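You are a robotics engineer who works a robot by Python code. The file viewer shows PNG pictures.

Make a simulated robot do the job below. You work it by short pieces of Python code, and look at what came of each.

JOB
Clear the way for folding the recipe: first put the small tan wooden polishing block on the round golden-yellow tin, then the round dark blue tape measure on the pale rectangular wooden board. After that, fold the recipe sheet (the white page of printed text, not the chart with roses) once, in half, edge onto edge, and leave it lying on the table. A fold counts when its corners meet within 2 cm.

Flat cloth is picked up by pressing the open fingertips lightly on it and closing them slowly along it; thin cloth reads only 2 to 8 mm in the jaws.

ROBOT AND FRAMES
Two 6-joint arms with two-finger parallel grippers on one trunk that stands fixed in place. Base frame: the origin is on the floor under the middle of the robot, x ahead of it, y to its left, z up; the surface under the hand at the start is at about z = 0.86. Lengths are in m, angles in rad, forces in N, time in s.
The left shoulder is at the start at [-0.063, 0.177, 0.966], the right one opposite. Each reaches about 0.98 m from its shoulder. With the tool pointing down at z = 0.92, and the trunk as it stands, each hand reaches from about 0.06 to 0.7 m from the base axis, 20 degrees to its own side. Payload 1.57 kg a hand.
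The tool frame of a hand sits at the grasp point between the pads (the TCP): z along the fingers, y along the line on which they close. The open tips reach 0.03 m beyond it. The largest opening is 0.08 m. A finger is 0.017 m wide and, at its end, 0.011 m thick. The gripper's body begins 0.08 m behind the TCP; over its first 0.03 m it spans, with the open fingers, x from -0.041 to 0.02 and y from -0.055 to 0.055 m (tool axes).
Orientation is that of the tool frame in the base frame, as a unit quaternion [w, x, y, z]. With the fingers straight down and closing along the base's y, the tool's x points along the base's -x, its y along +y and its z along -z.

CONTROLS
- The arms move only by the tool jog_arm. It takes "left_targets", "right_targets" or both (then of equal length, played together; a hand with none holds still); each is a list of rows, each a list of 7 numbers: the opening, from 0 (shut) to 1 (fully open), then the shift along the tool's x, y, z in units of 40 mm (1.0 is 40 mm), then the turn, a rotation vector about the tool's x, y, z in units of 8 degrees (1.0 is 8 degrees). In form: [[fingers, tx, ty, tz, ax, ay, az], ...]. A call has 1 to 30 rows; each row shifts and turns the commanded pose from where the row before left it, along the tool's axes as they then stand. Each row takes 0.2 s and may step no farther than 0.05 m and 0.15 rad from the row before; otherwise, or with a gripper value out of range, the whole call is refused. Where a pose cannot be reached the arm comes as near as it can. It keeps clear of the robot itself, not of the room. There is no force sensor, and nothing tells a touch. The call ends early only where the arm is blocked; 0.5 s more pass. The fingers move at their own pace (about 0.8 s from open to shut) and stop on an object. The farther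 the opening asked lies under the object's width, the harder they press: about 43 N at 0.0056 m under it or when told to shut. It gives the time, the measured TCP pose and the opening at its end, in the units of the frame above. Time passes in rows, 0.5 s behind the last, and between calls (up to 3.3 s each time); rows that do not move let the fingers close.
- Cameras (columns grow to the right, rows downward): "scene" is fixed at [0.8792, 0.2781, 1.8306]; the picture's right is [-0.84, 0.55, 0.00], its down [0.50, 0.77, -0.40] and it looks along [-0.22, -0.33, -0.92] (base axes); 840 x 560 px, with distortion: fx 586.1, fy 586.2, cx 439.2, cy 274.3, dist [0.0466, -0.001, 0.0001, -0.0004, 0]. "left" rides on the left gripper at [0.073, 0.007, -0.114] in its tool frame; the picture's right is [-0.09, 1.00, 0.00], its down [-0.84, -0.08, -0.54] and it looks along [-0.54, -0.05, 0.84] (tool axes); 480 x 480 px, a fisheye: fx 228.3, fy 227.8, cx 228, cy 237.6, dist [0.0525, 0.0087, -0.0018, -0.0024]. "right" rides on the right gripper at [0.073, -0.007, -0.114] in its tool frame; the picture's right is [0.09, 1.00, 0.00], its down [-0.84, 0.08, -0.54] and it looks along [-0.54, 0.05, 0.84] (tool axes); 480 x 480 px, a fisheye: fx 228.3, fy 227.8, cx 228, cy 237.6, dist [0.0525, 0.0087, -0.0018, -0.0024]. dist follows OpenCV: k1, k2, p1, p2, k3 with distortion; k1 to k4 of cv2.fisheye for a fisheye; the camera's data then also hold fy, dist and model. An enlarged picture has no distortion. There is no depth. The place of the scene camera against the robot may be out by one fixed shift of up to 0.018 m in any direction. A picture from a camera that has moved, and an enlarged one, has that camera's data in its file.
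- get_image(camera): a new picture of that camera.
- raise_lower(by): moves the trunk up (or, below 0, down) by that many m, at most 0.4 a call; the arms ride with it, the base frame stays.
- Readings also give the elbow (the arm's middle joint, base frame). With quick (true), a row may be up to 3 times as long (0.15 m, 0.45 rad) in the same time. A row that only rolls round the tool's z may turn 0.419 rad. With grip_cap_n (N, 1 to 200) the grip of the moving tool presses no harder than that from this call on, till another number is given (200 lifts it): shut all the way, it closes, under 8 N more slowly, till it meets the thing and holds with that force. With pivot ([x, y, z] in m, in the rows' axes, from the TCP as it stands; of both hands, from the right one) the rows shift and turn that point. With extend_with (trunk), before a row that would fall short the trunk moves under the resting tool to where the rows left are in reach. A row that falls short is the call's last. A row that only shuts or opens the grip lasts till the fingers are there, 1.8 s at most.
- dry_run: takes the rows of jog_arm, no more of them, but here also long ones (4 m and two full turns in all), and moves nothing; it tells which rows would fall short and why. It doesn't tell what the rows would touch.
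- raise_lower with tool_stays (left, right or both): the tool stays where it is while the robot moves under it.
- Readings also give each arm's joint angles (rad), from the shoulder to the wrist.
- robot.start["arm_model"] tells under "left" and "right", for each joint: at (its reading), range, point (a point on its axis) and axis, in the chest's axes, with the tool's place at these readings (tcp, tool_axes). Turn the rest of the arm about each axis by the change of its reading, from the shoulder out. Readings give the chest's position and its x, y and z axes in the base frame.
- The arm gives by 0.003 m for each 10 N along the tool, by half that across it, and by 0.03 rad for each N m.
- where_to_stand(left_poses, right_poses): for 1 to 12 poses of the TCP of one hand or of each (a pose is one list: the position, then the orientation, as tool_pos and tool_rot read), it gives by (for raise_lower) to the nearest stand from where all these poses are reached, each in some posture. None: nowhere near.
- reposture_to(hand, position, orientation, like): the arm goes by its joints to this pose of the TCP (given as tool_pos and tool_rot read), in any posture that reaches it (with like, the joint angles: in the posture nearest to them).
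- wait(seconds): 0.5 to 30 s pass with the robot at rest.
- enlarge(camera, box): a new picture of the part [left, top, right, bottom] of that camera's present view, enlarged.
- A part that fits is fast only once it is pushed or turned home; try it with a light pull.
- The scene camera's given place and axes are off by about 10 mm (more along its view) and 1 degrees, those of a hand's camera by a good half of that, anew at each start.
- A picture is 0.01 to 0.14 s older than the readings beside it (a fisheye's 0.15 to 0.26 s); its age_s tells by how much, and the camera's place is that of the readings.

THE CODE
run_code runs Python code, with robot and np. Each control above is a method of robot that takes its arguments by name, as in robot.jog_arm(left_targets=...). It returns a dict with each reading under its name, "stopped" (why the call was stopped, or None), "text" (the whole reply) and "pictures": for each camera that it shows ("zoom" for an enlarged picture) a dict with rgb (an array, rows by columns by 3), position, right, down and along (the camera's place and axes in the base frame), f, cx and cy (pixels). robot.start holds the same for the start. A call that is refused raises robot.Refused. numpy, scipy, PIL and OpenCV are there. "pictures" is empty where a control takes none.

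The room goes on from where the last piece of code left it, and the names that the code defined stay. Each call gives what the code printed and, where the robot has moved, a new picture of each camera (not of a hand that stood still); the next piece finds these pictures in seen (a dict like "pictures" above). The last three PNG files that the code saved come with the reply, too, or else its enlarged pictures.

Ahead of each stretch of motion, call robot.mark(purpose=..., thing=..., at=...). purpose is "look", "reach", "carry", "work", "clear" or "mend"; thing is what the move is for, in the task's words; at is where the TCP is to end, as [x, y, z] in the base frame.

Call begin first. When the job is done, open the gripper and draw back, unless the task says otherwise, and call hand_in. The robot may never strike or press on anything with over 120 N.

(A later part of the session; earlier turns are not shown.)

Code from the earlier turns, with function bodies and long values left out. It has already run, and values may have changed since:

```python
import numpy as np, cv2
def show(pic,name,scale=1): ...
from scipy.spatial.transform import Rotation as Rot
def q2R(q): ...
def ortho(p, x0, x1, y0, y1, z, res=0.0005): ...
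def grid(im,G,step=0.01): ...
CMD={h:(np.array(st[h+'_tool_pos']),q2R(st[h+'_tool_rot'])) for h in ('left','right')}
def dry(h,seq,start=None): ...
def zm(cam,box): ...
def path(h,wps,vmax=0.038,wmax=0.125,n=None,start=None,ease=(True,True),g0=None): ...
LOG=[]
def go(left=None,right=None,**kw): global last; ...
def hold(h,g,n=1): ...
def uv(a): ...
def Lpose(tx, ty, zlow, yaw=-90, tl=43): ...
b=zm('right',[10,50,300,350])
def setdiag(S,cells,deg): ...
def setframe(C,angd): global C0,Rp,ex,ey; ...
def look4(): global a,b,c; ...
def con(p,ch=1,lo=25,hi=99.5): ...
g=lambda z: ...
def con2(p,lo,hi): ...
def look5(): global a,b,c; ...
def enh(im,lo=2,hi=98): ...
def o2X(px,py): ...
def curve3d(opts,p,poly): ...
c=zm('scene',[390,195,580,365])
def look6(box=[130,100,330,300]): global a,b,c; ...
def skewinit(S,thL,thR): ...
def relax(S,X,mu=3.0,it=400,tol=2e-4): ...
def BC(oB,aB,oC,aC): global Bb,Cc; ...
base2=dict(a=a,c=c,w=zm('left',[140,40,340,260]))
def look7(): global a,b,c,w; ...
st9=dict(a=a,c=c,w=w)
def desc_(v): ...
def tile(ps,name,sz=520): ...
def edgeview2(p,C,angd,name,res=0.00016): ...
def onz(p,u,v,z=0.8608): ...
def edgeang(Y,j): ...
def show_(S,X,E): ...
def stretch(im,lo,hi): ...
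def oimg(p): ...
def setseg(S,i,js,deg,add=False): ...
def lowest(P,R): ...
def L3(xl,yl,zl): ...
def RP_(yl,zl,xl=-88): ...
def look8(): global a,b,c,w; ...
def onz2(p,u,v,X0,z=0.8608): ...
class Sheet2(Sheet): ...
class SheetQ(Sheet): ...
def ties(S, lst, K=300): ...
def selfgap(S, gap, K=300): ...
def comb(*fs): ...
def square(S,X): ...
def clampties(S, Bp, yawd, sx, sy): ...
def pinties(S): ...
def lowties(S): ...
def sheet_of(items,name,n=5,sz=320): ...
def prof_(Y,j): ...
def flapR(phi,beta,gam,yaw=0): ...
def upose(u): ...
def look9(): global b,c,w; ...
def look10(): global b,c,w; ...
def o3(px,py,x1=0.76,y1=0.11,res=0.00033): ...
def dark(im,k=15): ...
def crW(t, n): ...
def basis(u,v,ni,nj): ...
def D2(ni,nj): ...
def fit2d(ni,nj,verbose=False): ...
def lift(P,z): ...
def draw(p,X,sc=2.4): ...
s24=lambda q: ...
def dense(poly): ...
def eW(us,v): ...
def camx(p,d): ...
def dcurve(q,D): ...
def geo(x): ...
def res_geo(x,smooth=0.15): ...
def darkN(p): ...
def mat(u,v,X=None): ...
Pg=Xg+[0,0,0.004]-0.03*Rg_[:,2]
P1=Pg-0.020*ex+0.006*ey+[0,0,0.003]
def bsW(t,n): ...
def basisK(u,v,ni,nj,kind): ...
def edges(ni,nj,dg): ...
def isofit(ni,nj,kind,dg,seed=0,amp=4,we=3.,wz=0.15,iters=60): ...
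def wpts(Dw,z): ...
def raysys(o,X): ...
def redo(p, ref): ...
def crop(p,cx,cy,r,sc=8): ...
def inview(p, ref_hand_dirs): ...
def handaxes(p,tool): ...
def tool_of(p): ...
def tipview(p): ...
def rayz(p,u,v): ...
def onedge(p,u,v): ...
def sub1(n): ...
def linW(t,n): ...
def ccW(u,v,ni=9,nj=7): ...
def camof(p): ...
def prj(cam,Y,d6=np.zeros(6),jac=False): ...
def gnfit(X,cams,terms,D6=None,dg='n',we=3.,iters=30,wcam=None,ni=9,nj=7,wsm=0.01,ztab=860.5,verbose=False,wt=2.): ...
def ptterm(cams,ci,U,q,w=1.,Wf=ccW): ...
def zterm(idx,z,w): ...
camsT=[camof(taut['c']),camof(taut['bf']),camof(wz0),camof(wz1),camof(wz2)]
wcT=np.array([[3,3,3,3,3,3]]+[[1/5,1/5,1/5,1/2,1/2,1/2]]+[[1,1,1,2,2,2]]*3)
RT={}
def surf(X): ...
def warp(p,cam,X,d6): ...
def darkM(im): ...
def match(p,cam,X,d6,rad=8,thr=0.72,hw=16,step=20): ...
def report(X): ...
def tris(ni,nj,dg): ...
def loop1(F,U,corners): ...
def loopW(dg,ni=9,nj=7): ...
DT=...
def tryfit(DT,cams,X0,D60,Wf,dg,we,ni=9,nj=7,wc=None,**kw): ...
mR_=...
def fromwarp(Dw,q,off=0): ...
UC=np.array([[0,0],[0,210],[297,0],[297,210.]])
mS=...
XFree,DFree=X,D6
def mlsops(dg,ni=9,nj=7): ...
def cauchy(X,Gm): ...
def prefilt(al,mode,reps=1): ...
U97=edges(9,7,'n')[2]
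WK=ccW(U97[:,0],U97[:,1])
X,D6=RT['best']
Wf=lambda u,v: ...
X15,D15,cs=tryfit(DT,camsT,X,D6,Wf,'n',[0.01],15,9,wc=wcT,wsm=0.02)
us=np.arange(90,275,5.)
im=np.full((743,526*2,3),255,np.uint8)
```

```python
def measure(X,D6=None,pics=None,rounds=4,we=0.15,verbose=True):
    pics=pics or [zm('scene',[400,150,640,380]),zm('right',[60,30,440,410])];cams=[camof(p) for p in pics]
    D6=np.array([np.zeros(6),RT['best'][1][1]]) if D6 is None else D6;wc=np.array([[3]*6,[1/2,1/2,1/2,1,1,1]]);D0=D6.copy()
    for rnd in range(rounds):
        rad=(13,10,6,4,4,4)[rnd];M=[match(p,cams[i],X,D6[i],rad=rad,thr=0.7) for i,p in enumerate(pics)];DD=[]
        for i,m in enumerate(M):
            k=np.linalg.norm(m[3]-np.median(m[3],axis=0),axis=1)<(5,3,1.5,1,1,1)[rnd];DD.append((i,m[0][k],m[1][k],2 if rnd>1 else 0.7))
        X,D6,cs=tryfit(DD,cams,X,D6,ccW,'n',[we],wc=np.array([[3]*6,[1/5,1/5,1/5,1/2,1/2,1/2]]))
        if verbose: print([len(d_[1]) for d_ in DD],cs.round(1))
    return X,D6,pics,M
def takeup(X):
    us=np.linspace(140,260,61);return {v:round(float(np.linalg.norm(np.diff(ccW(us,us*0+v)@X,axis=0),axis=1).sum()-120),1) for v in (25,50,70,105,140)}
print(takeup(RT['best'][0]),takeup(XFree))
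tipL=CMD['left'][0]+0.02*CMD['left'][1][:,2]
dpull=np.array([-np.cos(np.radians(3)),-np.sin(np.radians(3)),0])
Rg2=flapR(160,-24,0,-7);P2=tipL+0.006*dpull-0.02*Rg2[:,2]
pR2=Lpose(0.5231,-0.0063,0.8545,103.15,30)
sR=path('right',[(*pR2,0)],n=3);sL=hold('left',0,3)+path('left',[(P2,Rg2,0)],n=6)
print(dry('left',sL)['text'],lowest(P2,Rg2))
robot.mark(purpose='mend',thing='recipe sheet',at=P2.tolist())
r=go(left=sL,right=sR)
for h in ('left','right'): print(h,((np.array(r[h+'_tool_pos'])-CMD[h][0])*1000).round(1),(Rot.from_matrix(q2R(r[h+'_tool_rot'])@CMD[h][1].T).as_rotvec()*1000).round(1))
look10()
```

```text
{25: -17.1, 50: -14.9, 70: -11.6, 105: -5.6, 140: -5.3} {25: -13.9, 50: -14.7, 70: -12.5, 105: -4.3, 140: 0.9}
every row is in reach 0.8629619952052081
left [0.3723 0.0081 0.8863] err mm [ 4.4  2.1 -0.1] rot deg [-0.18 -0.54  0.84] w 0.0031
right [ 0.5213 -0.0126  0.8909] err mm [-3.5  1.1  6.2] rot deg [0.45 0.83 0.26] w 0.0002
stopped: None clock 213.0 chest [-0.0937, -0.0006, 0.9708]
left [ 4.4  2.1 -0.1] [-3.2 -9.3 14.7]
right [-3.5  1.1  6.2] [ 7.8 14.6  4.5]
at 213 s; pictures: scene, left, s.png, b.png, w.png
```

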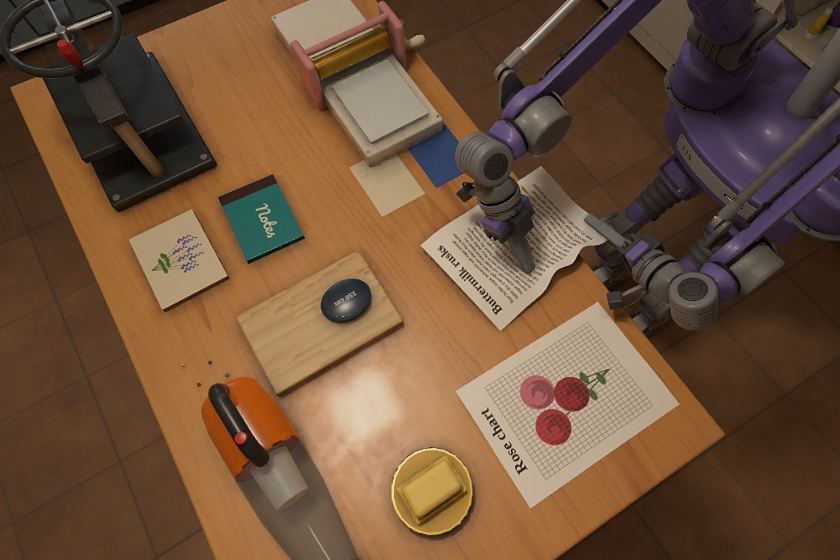

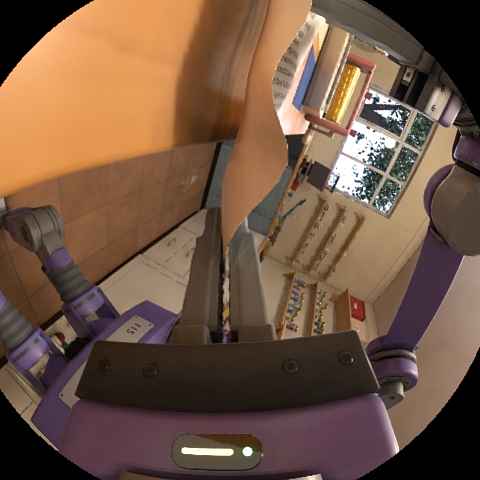

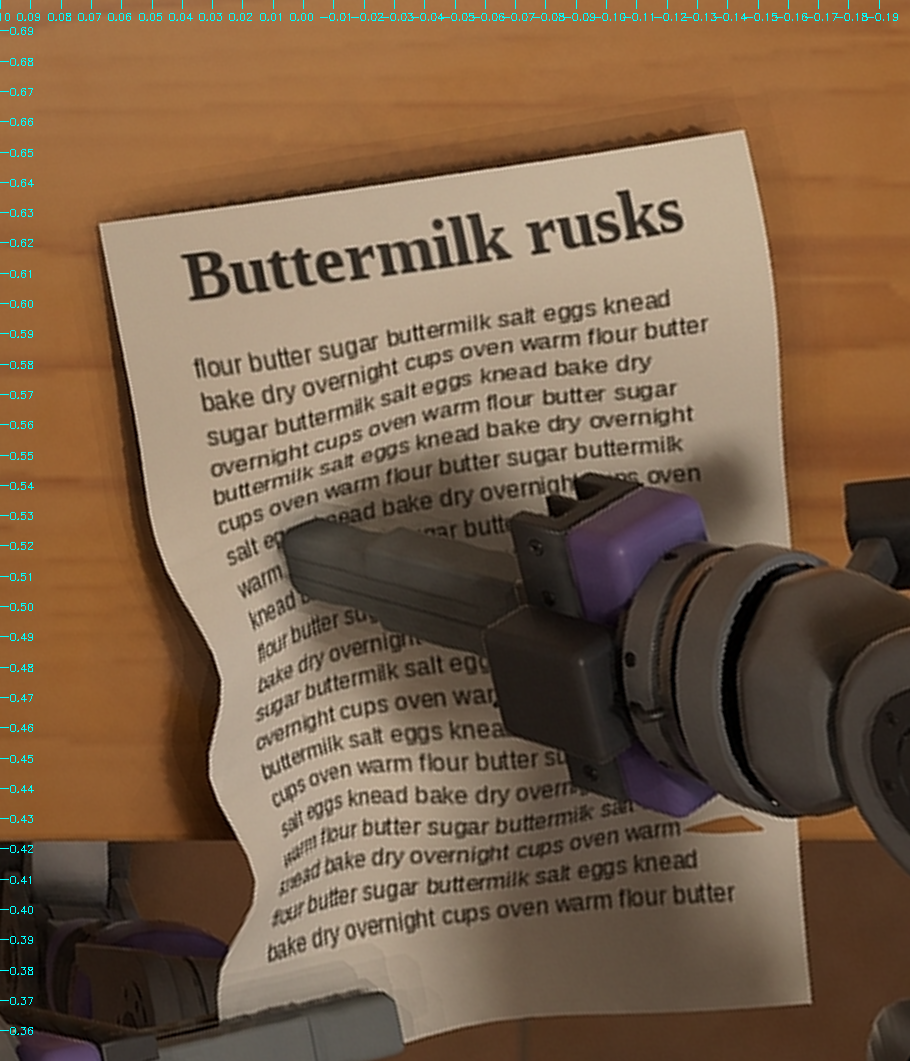

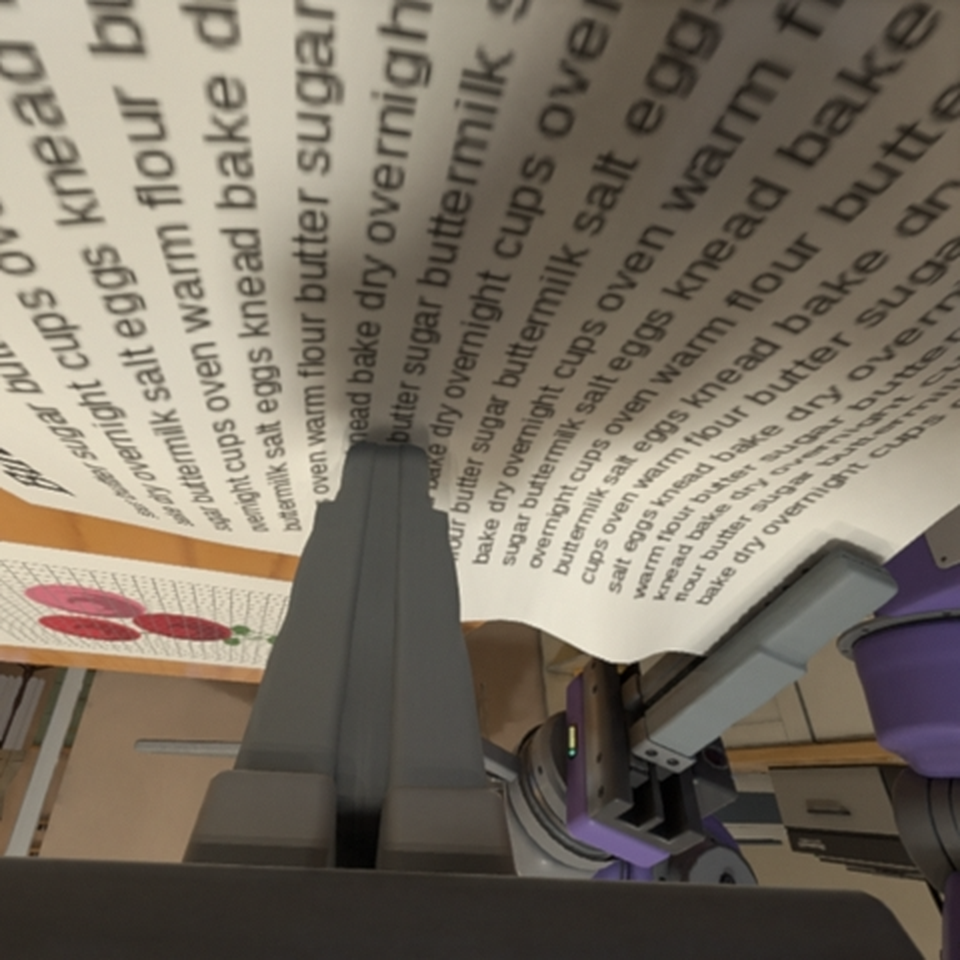

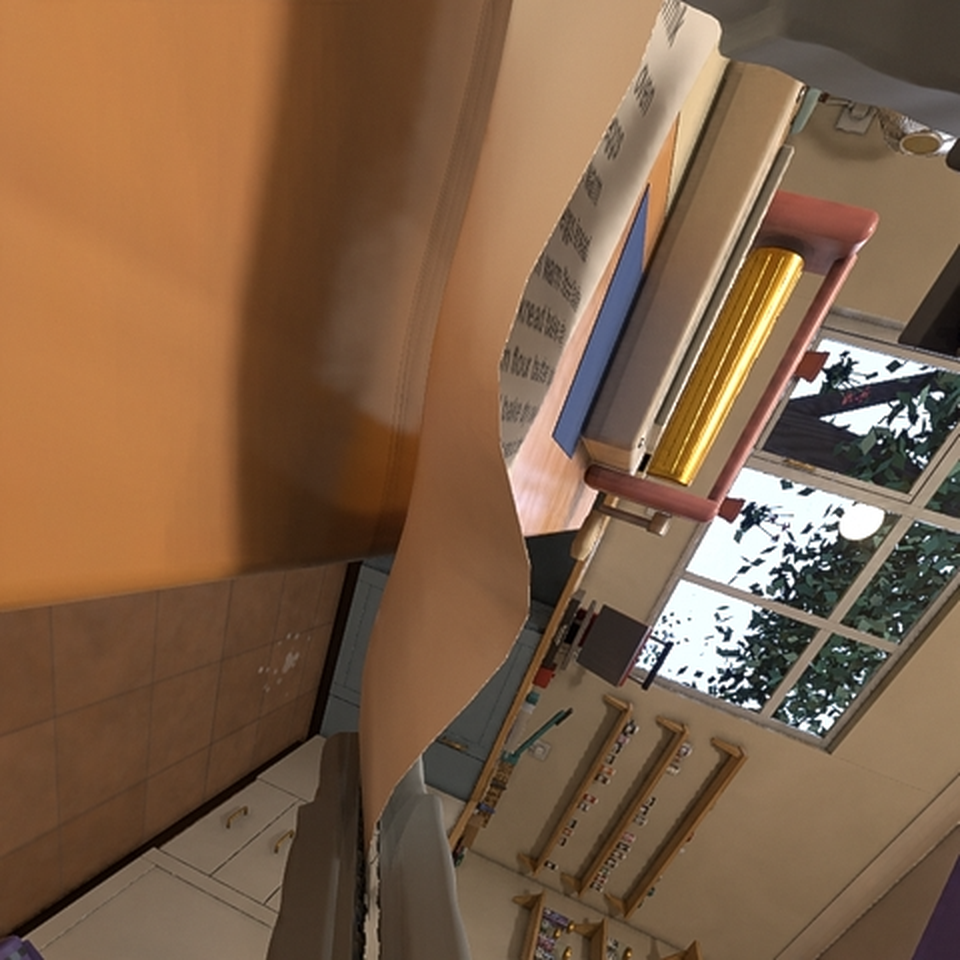

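```python
taut2={'c':c,'b':b,'w':w,'bf':zm('right',[60,30,440,410])}
cams2=[camof(taut2['c']),camof(taut2['bf'])]
X=RT['best'][0].copy();X[:,0]-=3;D6=np.array([np.zeros(6),RT['best'][1][1]])
ims=[warp(taut2['c'],cams2[0],X,D6[0]),warp(taut2['bf'],cams2[1],X,D6[1])];show(np.hstack([ims[0][0],ims[1][0]]),'m.png',1.5);X2i=X
```

```text
at 213 s; pictures: m.png
```

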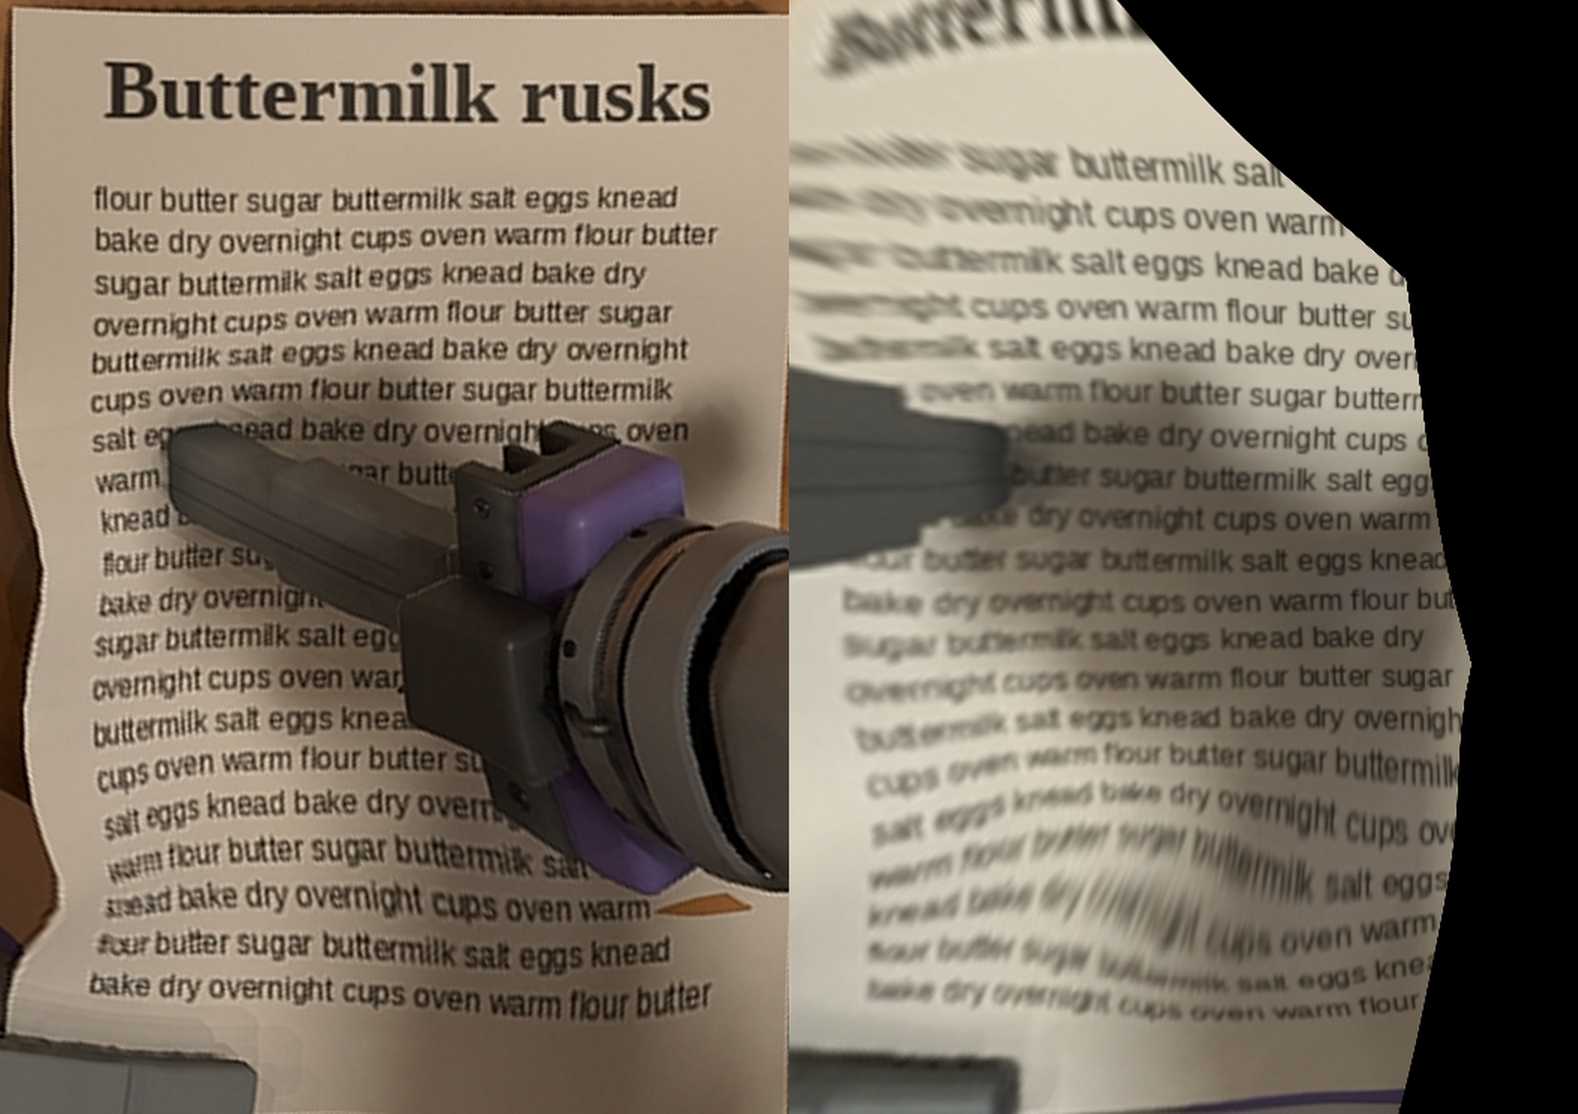

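```python
S2={1:{0:(93,199),2:(246,201),3:(331,200),4:(489,198),6:(602,196)},2:{0:(95,241),2:(217,241),3:(352,238),5:(496,235),7:(642,235)},3:{0:(94,286),1:(177,283),2:(313,277),4:(442,274),6:(604,272)},4:{0:(93,327),1:(224,323),3:(365,315),5:(515,313),6:(601,313)},5:{0:(92,363),1:(228,356),3:(354,351),5:(519,350)},6:{0:(91,402),2:(228,392),4:(374,391),6:(545,389)},7:{0:(92,440),3:(302,431),5:(425,432),7:(626,431)},8:{0:(97,483)},9:{0:(101,523)},10:{0:(104,565),1:(151,556)},11:{0:(99,607),2:(207,599)},12:{0:(94,646),2:(296,638)},13:{0:(93,690),1:(212,681),3:(348,677)},14:{0:(94,736),1:(221,723),3:(339,720)},15:{0:(97,780),2:(219,763),4:(364,760)},16:{0:(105,828),2:(199,805),3:(290,802),5:(409,803)},17:{0:(107,872),1:(166,853),3:(313,847),4:(394,850)},18:{0:(106,908),2:(239,898),4:(437,906),6:(580,911)},19:{0:(97,943),2:(224,943),4:(469,955),6:(602,953)},20:{0:(89,984),2:(201,992),3:(344,996),5:(490,1005),7:(637,1001)}}
R2={1:{2:(962,156),3:(1071,163),4:(1233,173)},2:{2:(975,205),3:(1105,215),5:(1273,223)},3:{1:(898,254),2:(1071,261),4:(1215,267),5:(1310,273)},4:{1:(972,305),3:(1131,313),5:(1296,318)},5:{0:(815,349),1:(988,349),3:(1133,351),5:(1310,356)},6:{2:(1001,394),4:(1159,396),6:(1341,400)},7:{3:(1082,435),5:(1211,438),6:(1347,441)},8:{3:(1099,476),4:(1183,478),5:(1324,481)},9:{2:(1030,515),4:(1215,520),6:(1357,521)},10:{1:(918,560),3:(1100,559),6:(1368,560)},11:{0:(843,601),2:(989,602),4:(1197,601),6:(1352,599)},12:{0:(843,643),2:(1094,639),4:(1219,638),6:(1380,637)},13:{0:(843,692),1:(1003,682),3:(1145,679),6:(1378,677)},14:{0:(854,742),1:(1017,721),3:(1139,718),5:(1303,717)},15:{0:(866,786),2:(1028,756),4:(1164,755),6:(1337,768)},16:{0:(870,833),2:(1010,801),4:(1170,798),6:(1344,825)},17:{0:(868,879),2:(1030,836),4:(1193,850),5:(1325,887)},18:{0:(866,917),2:(1042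,895),4:(1205,942),6:(1357,929)},19:{0:(868,951),2:(1018,954),4:(1237,983),6:(1374,970)},20:{0:(866,990),2:(991,995),3:(1119,1007),5:(1277,1012),6:(1365,1004)}}
dv=lambda D,s:{k:{j:(int(x_/s),int(y_/s)) for j,(x_,y_) in d_.items()} for k,d_ in D.items()}
Ua,qa=fromwarp(dv(S2,1.5),ims[0][1]);Ub,qb=fromwarp(dv(R2,1.5),ims[1][1],526)
qC=prj(cams2[0],np.array([[700-py_*.33,100-px_*.33,861] for px_,py_ in((99,224),(745,130),(812,1004))]))
base_=[(0,Ua,qa,0.6),(1,Ub,qb,0.5),(0,UC[[0,1,3]],qC,2)];wc2=np.array([[3]*6,[1/5,1/5,1/5,1/2,1/2,1/2]])
X,D6,cs=tryfit(base_,cams2,X2i,D6,ccW,'n',[0.15],wc=wc2);print(cs.round(1))
for rnd in range(4):
    M=[match(p,cams2[i],X,D6[i],rad=7 if rnd<2 else 4) for i,p in enumerate((taut2['c'],taut2['bf']))];DD=[]
    for i,m in enumerate(M): k=np.linalg.norm(m[3],axis=1)<(2.5,1.5,1,0.8)[rnd];DD.append((i,m[0][k],m[1][k],2))
    X,D6,cs=tryfit(DD+[(a_,b_,c_,w_*0.3) for a_,b_,c_,w_ in base_],cams2,X,D6,ccW,'n',[0.1],wc=wc2);print([len(d_[1]) for d_ in DD],cs.round(1),D6[1].round(1))
XT2,DT2=X,D6;report(X);print(takeup(X));report(WK@X)
show(np.hstack([M[0][4],M[1][4]]),'m.png')
```

```text
[16.6 20.4  0.   6.3  0.   2.7  1.8]
[298, 325] [ 6.7 11.5  3.5  3.4  0.   4.9  0.   3.   6.5] [ 4.9  6.   5.2 -0.5 -2.6  2.1]
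[312, 335] [4.1 9.1 3.5 3.4 0.  4.6 0.  3.  6.3] [ 5.5  6.   4.3 -0.5 -2.7  2. ]
[313, 335] [4.1 9.  3.5 3.4 0.  4.6 0.  3.  6.3] [ 5.6  5.9  4.2 -0.5 -2.7  2. ]
[313, 335] [4.1 9.1 3.5 3.4 0.  4.6 0.  3.  6.3] [ 5.6  5.9  4.2 -0.5 -2.7  2. ]
z
[[ 9. 12. 15. 20. 23. 24. 25.]
 [11. 15. 25. 31. 32. 29. 29.]
 [12. 27. 23. 10. 15. 22. 24.]
 [17.  6.  2.  2.  3.  6. 14.]
 [44. 16.  2.  4.  2.  5.  9.]
 [29.  9.  2.  4. 16. 15.  3.]
 [55. 18.  8. 19.  8.  0.  0.]
 [37. 12.  3. -0. -1. -2.  1.]
 [32. 31. 14.  4.  6.  9.  5.]]
lu | lv
[[37. 38. 37. 39. 38. 38. 38. 35. 35. 35. 34. 35. 35.]
 [37. 40. 37. 39. 39. 37. 37. 35. 35. 35. 35. 35. 35.]
 [39. 37. 36. 37. 37. 37. 37. 37. 35. 36. 34. 35. 35.]
 [42. 37. 39. 37. 38. 38. 37. 36. 35. 35. 35. 35. 35.]
 [41. 36. 34. 35. 38. 37. 37. 35. 32. 37. 35. 35. 35.]
 [42. 26. 30. 38. 37. 37. 37. 38. 37. 35. 36. 33. 37.]
 [41. 41. 38. 40. 36. 39. 37. 41. 29. 38. 36. 35. 35.]
 [37. 40. 36. 36. 37. 36. 37. 38. 35. 36. 35. 35. 35.]]
diag a | b
[[52. 52. 52. 51. 51. 52. 51. 51. 51. 51. 51. 51.]
 [54. 50. 50. 51. 51. 51. 50. 52. 51. 52. 51. 51.]
 [45. 50. 51. 51. 51. 50. 53. 52. 49. 50. 50. 52.]
 [47. 49. 52. 51. 52. 52. 54. 51. 53. 51. 51. 50.]
 [51. 47. 50. 50. 50. 48. 53. 49. 50. 50. 51. 52.]
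 [46. 42. 50. 46. 49. 51. 55. 43. 49. 51. 51. 51.]
 [55. 50. 51. 51. 51. 52. 56. 52. 54. 51. 51. 51.]
 [52. 51. 50. 50. 51. 50. 49. 51. 50. 51. 51. 51.]]
{25: -14.7, 50: -12.7, 70: -10.3, 105: -5.7, 140: -3.7}
z
[[ 9. 12. 16. 20. 23. 24. 25.]
 [11. 17. 22. 26. 27. 27. 28.]
 [13. 20. 19. 14. 16. 20. 23.]
 [20. 12.  6.  4.  5.  9. 15.]
 [37. 16.  4.  3.  4.  7.  9.]
 [35. 14.  5.  7. 11. 10.  3.]
 [48. 19.  9. 12.  8.  3.  1.]
 [39. 18.  7.  3.  2.  1.  1.]
 [32. 28. 15.  6.  6.  8.  5.]]
lu | lv
[[37. 38. 37. 37. 37. 37. 37. 35. 35. 35. 34. 35. 35.]
 [37. 37. 36. 36. 37. 37. 37. 35. 35. 34. 34. 35. 35.]
 [37. 34. 35. 36. 37. 37. 37. 35. 34. 35. 34. 35. 35.]
 [36. 34. 36. 37. 37. 37. 37. 34. 34. 35. 35. 35. 35.]
 [32. 33. 34. 35. 36. 36. 37. 34. 33. 35. 35. 35. 35.]
 [32. 29. 31. 34. 35. 36. 37. 36. 34. 35. 34. 34. 35.]
 [34. 36. 36. 36. 36. 37. 37. 37. 31. 35. 34. 34. 35.]
 [37. 37. 36. 36. 36. 36. 37. 36. 34. 35. 35. 35. 35.]]
diag a | b
[[51. 51. 50. 50. 51. 51. 51. 51. 51. 50. 50. 51.]
 [51. 49. 49. 50. 51. 51. 51. 51. 50. 50. 50. 51.]
 [47. 48. 50. 50. 51. 51. 50. 50. 50. 50. 50. 51.]
 [46. 48. 50. 51. 51. 51. 49. 49. 51. 50. 50. 50.]
 [46. 46. 49. 49. 49. 49. 50. 48. 49. 50. 51. 51.]
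 [44. 44. 47. 47. 48. 50. 50. 45. 48. 50. 51. 51.]
 [48. 47. 49. 49. 50. 51. 52. 49. 50. 51. 51. 51.]
 [50. 50. 50. 50. 50. 51. 50. 50. 49. 50. 51. 51.]]
at 213 s; pictures: m.png
```

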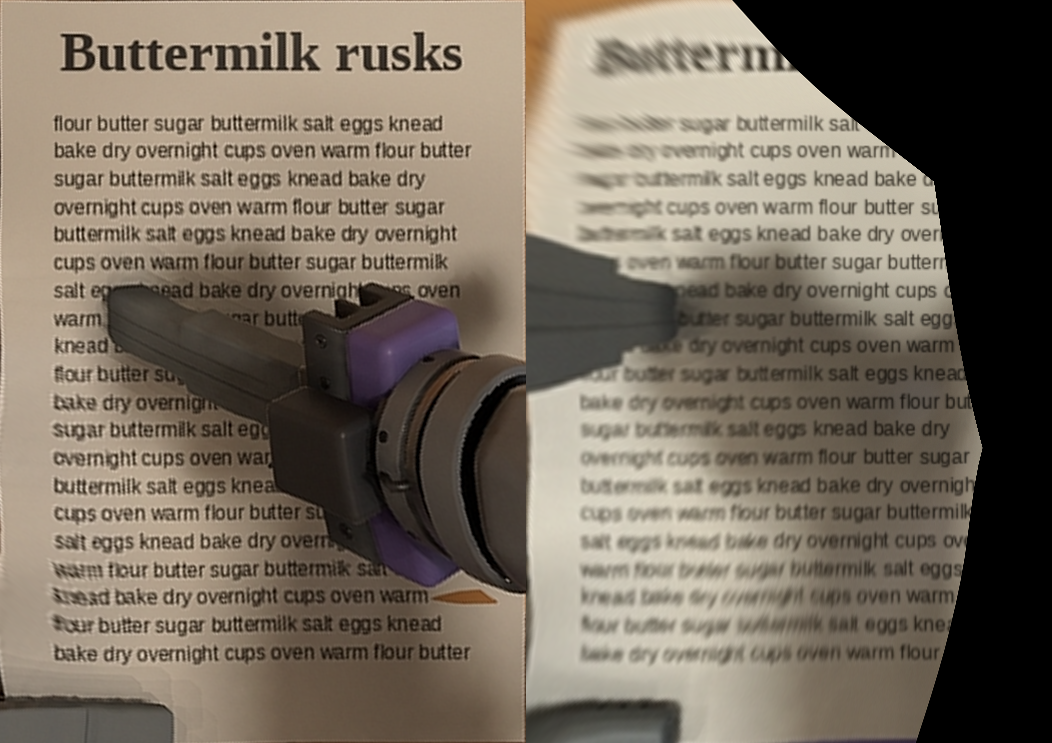

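```python
for nm in ('base2','st9','held2'):
    d_=globals()[nm];print(nm,{k:(v.get('cam'),v['rgb'].shape,round(v['f']),np.round(v['position'],3).tolist()) for k,v in d_.items()})
for nm in ('pre','held','w0','w1','pin1','st2','prs','st3','st4','st5','st6','st7','st8'):
    d_=globals()[nm];print(nm,[(v.get('cam'),round(v['f']),np.round(v['position'],3).tolist()) for v in d_])
def sheet3(ps,name):
    ims=[]
    for p in ps:
        im=grid(*ortho(p,0.46,0.72,-0.19,0.11,0.861,0.00045)) if p['cam']=='scene' else cv2.resize(p['rgb'].astype(np.uint8),(578,578),interpolation=cv2.INTER_CUBIC)
        ims.append(im[:578])
    return np.hstack(ims)
show(np.vstack([sheet3([base2[k] for k in 'caw'],''),sheet3([st9[k] for k in 'caw'],'')]),'m.png')
```

```text
base2 {'a': ('left', (480, 480, 3), 527, [0.542, 0.213, 0.963]), 'c': ('scene', (564, 840, 3), 1948, [0.879, 0.278, 1.831]), 'w': ('left', (480, 480, 3), 364, [0.542, 0.213, 0.963])}
st9 {'a': ('left', (480, 480, 3), 527, [0.542, 0.213, 0.963]), 'c': ('scene', (564, 840, 3), 1948, [0.879, 0.278, 1.831]), 'w': ('left', (480, 480, 3), 364, [0.542, 0.213, 0.963])}
held2 {'a': ('left', (480, 480, 3), 527, [0.542, 0.213, 0.963]), 'c': ('scene', (564, 840, 3), 1948, [0.879, 0.278, 1.831]), 'w': ('left', (480, 480, 3), 364, [0.542, 0.213, 0.963])}
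pre [('left', 751, [0.607, 0.262, 0.994]), ('right', 787, [0.658, -0.229, 1.011]), ('scene', 2137, [0.879, 0.278, 1.831])]
held [('left', 751, [0.607, 0.261, 0.994]), ('right', 787, [0.658, -0.22, 1.01]), ('scene', 2137, [0.879, 0.278, 1.831])]
w0 [('left', 624, [0.607, 0.261, 0.994]), ('right', 660, [0.657, -0.236, 1.012]), ('scene', 2137, [0.879, 0.278, 1.831])]
w1 [('left', 624, [0.607, 0.261, 0.994]), ('right', 660, [0.657, -0.236, 1.012]), ('scene', 2137, [0.879, 0.278, 1.831])]
pin1 [('left', 622, [0.607, 0.262, 0.993]), ('right', 221, [0.565, -0.067, 1.006]), ('scene', 2007, [0.879, 0.278, 1.831])]
st2 [('left', 573, [0.607, 0.262, 0.993]), ('right', 183, [0.583, -0.066, 1.06]), ('scene', 2137, [0.879, 0.278, 1.831])]
prs [('left', 557, [0.607, 0.262, 0.993]), ('right', 173, [0.591, -0.071, 1.008]), ('scene', 2007, [0.879, 0.278, 1.831])]
st3 [('left', 260, [0.619, 0.253, 0.945]), ('right', 340, [0.672, -0.159, 0.948]), ('scene', 1948, [0.879, 0.278, 1.831])]
st4 [('left', 430, [0.614, 0.219, 0.927]), ('right', 634, [0.676, -0.157, 0.926]), ('scene', 1948, [0.879, 0.278, 1.831])]
st5 [('left', 406, [0.62, 0.209, 0.927]), ('right', 247, [0.676, -0.157, 0.926]), ('scene', 1948, [0.879, 0.278, 1.831])]
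st6 [('left', 406, [0.621, 0.205, 0.922]), ('right', 247, [0.664, -0.146, 0.928]), ('scene', 1948, [0.879, 0.278, 1.831])]
st7 [('left', 406, [0.621, 0.205, 0.922]), ('right', 247, [0.678, -0.156, 0.929]), ('scene', 1948, [0.879, 0.278, 1.831])]
st8 [('left', 196, [0.528, 0.16, 0.944]), ('right', 247, [0.678, -0.156, 0.924]), ('scene', 1948, [0.879, 0.278, 1.831])]
at 213 s; pictures: m.png
```

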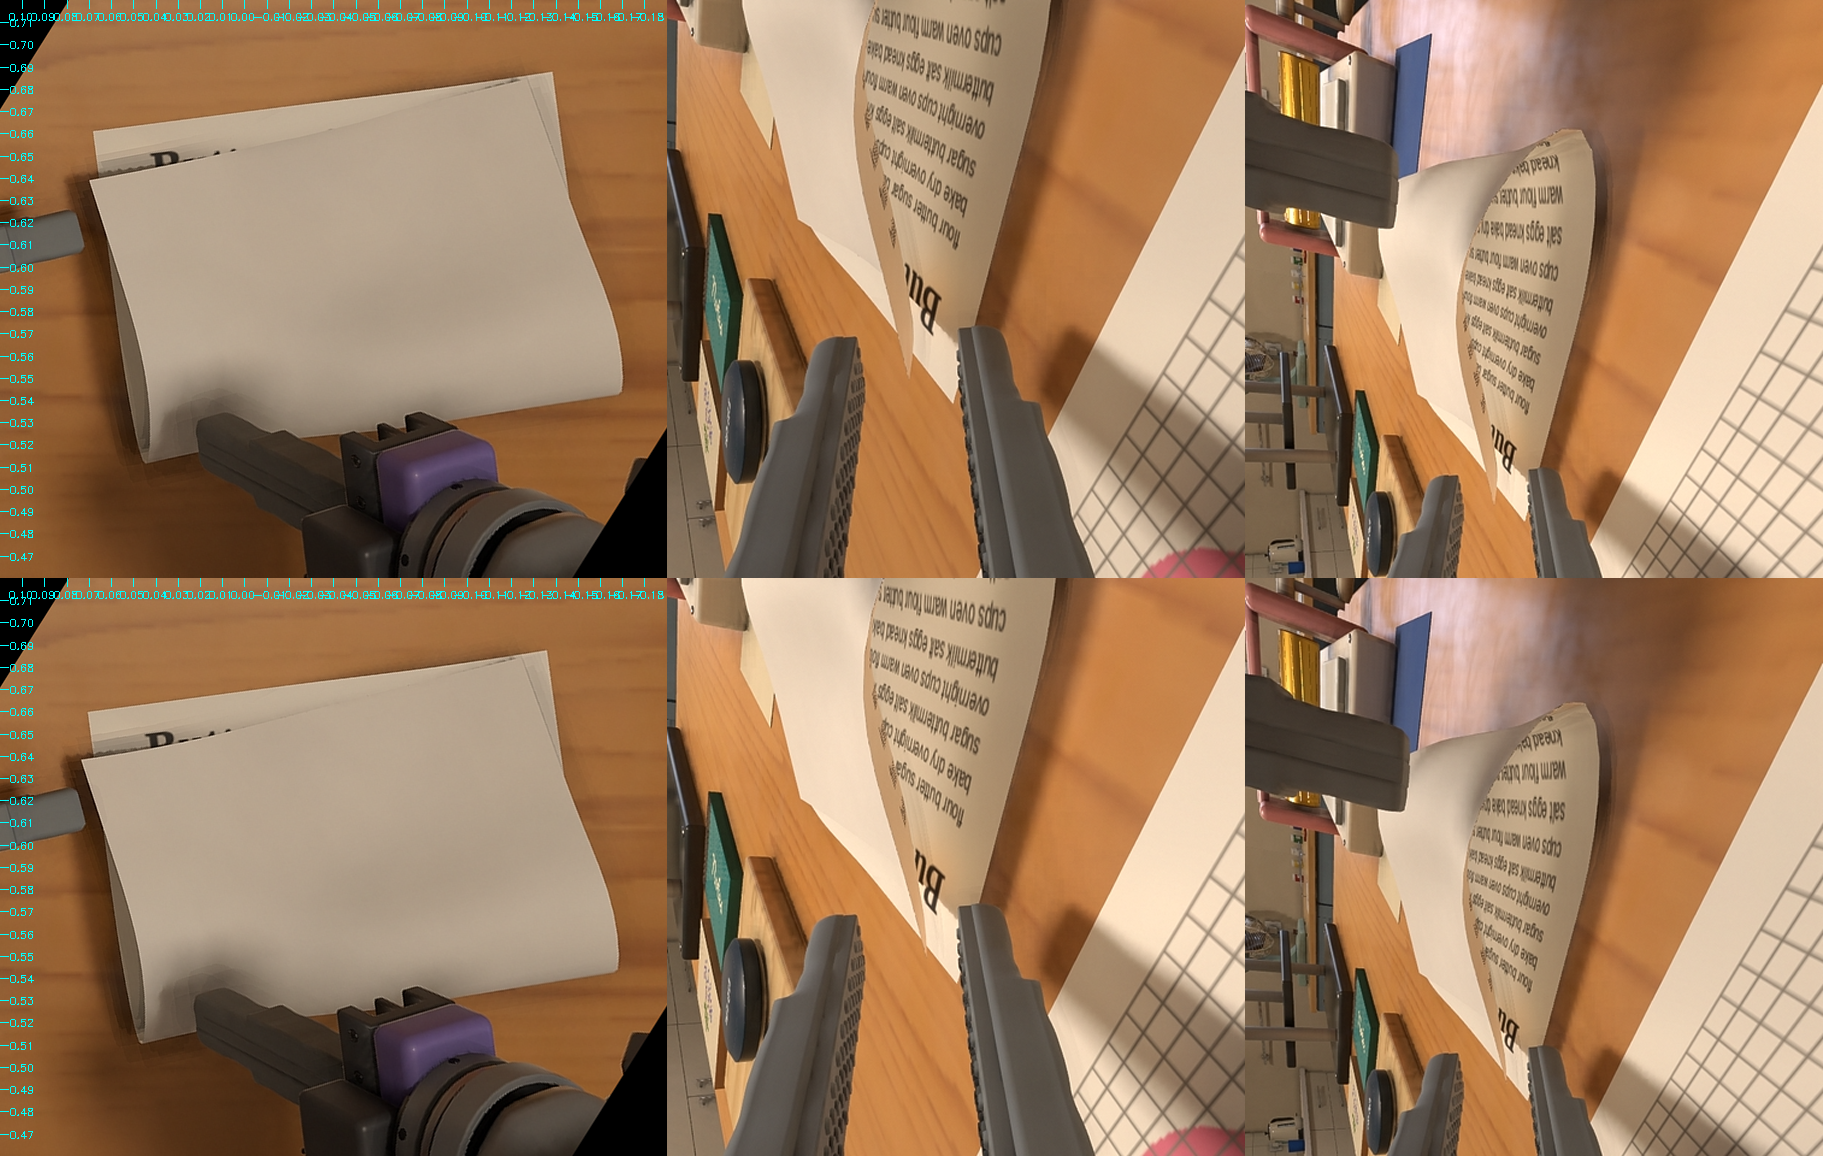

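```python
rowsI=[sheet3([globals()[nm][k] for k in (2,0,1)],'') for nm in ('st3','st4','st5','st6','st7','st8')]
show(np.vstack(rowsI[:2]),'m1.png',0.9);show(np.vstack(rowsI[2:4]),'m2.png',0.9);show(np.vstack(rowsI[4:]),'m3.png',0.9)
for i,r in enumerate(LOG): print(i,round(r['clock'],1),np.round(r['left_tool_pos'],3),round(r['left_width'],4),'|',np.round(r['right_tool_pos'],3),round(r['right_width'],4))
```

```text
0 3.1 [0.65  0.057 0.947] 0.0801 | [ 0.516 -0.18   1.123] 0.0798
1 6.3 [0.668 0.036 0.895] 0.0593 | [ 0.516 -0.18   1.123] 0.0798
2 7.7 [0.668 0.034 0.935] 0.0587 | [ 0.516 -0.18   1.122] 0.0798
3 10.5 [0.84  0.224 0.916] 0.0587 | [ 0.516 -0.18   1.123] 0.0798
4 11.0 [0.84  0.224 0.915] 0.0587 | [ 0.516 -0.178  1.122] 0.0798
5 11.8 [0.841 0.224 0.912] 0.08 | [ 0.517 -0.178  1.122] 0.0798
6 16.1 [0.471 0.045 0.946] 0.04 | [ 0.51  -0.192  0.935] 0.0798
7 18.4 [0.471 0.045 0.946] 0.04 | [ 0.512 -0.179  0.893] 0.0705
8 22.0 [0.471 0.045 0.946] 0.04 | [ 0.812 -0.112  0.912] 0.0705
9 22.4 [0.471 0.045 0.946] 0.04 | [ 0.811 -0.112  0.912] 0.0705
10 23.1 [0.471 0.045 0.946] 0.04 | [ 0.81  -0.111  0.911] 0.0802
11 27.3 [0.471 0.045 0.946] 0.04 | [ 0.482 -0.12   0.944] 0.0403
12 29.1 [0.507 0.047 0.892] 0.0398 | [ 0.518 -0.118  0.891] 0.0403
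13 31.1 [0.456 0.043 0.891] 0.0398 | [ 0.458 -0.122  0.891] 0.0402
14 32.1 [0.456 0.043 0.909] 0.04 | [ 0.458 -0.123  0.909] 0.0399
15 35.6 [0.683 0.038 0.888] 0.0 | [ 0.392 -0.038  0.877] 0.0399
16 38.0 [0.683 0.038 0.888] 0.0 | [ 0.393 -0.039  0.881] 0.0019
17 40.4 [0.683 0.038 0.888] 0.0 | [ 0.455 -0.039  0.986] 0.0019
18 43.6 [0.684 0.038 0.888] 0.0 | [ 0.636 -0.04   0.961] 0.0019
19 45.4 [0.684 0.038 0.888] 0.0 | [ 0.655 -0.039  0.956] 0.0676
20 48.0 [0.564 0.096 0.944] 0.0 | [ 0.659 -0.04   0.921] 0.0798
21 50.0 [0.564 0.096 0.943] 0.0 | [ 0.642 -0.035  0.912] 0.0798
22 52.3 [0.557 0.035 0.903] 0.0 | [ 0.635 -0.033  0.912] 0.0798
23 53.7 [0.555 0.034 0.888] 0.0 | [ 0.633 -0.038  0.908] 0.0798
24 56.7 [0.554 0.034 0.888] 0.0 | [ 0.554 -0.101  0.891] 0.0
25 59.8 [0.551 0.047 0.927] 0.027 | [ 0.551 -0.101  0.929] 0.0238
26 62.4 [0.551 0.002 0.889] 0.0 | [ 0.548 -0.066  0.891] 0.0
27 70.3 [0.552 0.002 0.933] 0.0 | [ 0.55  -0.068  0.935] 0.0
28 73.6 [0.594 0.114 0.958] 0.08 | [ 0.619 -0.041  0.906] 0.0
29 75.5 [0.594 0.114 0.958] 0.08 | [ 0.615 -0.04   0.952] 0.0
30 81.1 [0.594 0.114 0.959] 0.08 | [ 0.608 -0.008  0.9  ] 0.0
31 84.4 [0.511 0.008 0.889] 0.0 | [ 0.589 -0.007  0.899] 0.0
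32 87.5 [0.511 0.008 0.889] 0.0 | [ 0.591 -0.011  0.945] 0.0
33 90.3 [0.6   0.13  0.961] 0.0799 | [ 0.652 -0.157  0.897] 0.0
34 91.8 [0.6   0.13  0.961] 0.0799 | [ 0.65  -0.148  0.896] 0.0
35 93.8 [0.6   0.13  0.961] 0.0799 | [ 0.651 -0.162  0.898] 0.0
36 108.8 [0.6   0.13  0.961] 0.0799 | [0.579 0.007 0.917] 0.0799
37 111.5 [0.6   0.13  0.961] 0.0799 | [0.562 0.004 0.891] 0.0799
38 113.8 [0.6   0.13  0.961] 0.0799 | [0.551 0.004 0.892] 0.0592
39 116.8 [0.6   0.13  0.961] 0.0799 | [0.57  0.005 0.945] 0.0795
40 123.2 [0.6   0.13  0.961] 0.0799 | [0.578 0.002 0.894] 0.0795
41 125.3 [0.6   0.13  0.961] 0.0799 | [ 0.589 -0.008  0.895] 0.0795
42 130.3 [0.621 0.121 0.911] 0.0 | [ 0.67  -0.028  0.912] 0.0002
43 131.9 [0.616 0.105 0.893] 0.0 | [ 0.674 -0.026  0.889] 0.0002
44 133.8 [0.617 0.088 0.892] 0.0 | [ 0.674 -0.026  0.889] 0.0002
45 135.6 [0.625 0.078 0.892] 0.0 | [ 0.674 -0.026  0.889] 0.0002
46 138.4 [0.624 0.074 0.89 ] 0.0 | [ 0.659 -0.016  0.893] 0.0002
47 140.8 [0.624 0.074 0.89 ] 0.0 | [ 0.675 -0.025  0.893] 0.0002
48 145.7 [0.537 0.028 0.913] 0.0 | [ 0.676 -0.026  0.891] 0.0002
49 151.7 [0.596 0.069 0.888] 0.0 | [ 0.65  -0.02   0.896] 0.0002
50 153.1 [0.596 0.069 0.888] 0.0 | [ 0.656 -0.047  0.928] 0.0002
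51 156.1 [0.6   0.14  0.946] 0.0 | [ 0.656 -0.047  0.927] 0.0002
52 160.2 [0.607 0.11  0.91 ] 0.0201 | [ 0.675 -0.026  0.889] 0.0002
53 163.7 [0.612 0.078 0.901] 0.0016 | [ 0.675 -0.026  0.889] 0.0002
54 165.4 [0.607 0.076 0.921] 0.0016 | [ 0.675 -0.026  0.889] 0.0002
55 168.3 [0.627 0.074 0.897] 0.0149 | [ 0.672 -0.073  0.952] 0.0002
56 170.5 [0.621 0.121 0.907] 0.0237 | [0.55  0.023 0.956] 0.0002
57 173.0 [0.622 0.121 0.906] 0.0237 | [0.552 0.023 0.894] 0.0002
58 175.4 [0.622 0.121 0.906] 0.0237 | [0.549 0.024 0.955] 0.0002
59 179.1 [0.613 0.077 0.897] 0.0207 | [ 0.602 -0.153  0.89 ] 0.0002
60 183.1 [0.67  0.067 0.903] 0.0015 | [ 0.602 -0.153  0.89 ] 0.0002
61 185.7 [0.627 0.075 0.897] 0.0196 | [ 0.602 -0.154  0.89 ] 0.0002
62 189.1 [0.654 0.072 0.894] 0.0017 | [ 0.602 -0.153  0.89 ] 0.0002
63 190.1 [0.654 0.072 0.894] 0.0125 | [ 0.602 -0.154  0.89 ] 0.0002
64 193.4 [0.626 0.081 0.898] 0.0017 | [ 0.602 -0.154  0.89 ] 0.0002
65 197.7 [0.495 0.059 0.989] 0.0017 | [ 0.602 -0.154  0.89 ] 0.0002
66 201.0 [0.397 0.042 0.9  ] 0.0017 | [ 0.601 -0.153  0.888] 0.0002
67 202.1 [0.396 0.042 0.9  ] 0.036 | [ 0.602 -0.154  0.888] 0.0002
68 204.2 [0.391 0.075 0.904] 0.0396 | [ 0.602 -0.155  0.901] 0.0002
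69 208.5 [0.393 0.006 0.885] 0.0035 | [ 0.525 -0.012  0.891] 0.0002
70 211.0 [0.374 0.007 0.888] 0.0028 | [ 0.524 -0.012  0.89 ] 0.0002
71 213.0 [0.372 0.008 0.886] 0.0031 | [ 0.521 -0.013  0.891] 0.0002
at 213 s; pictures: m1.png, m2.png, m3.png
```

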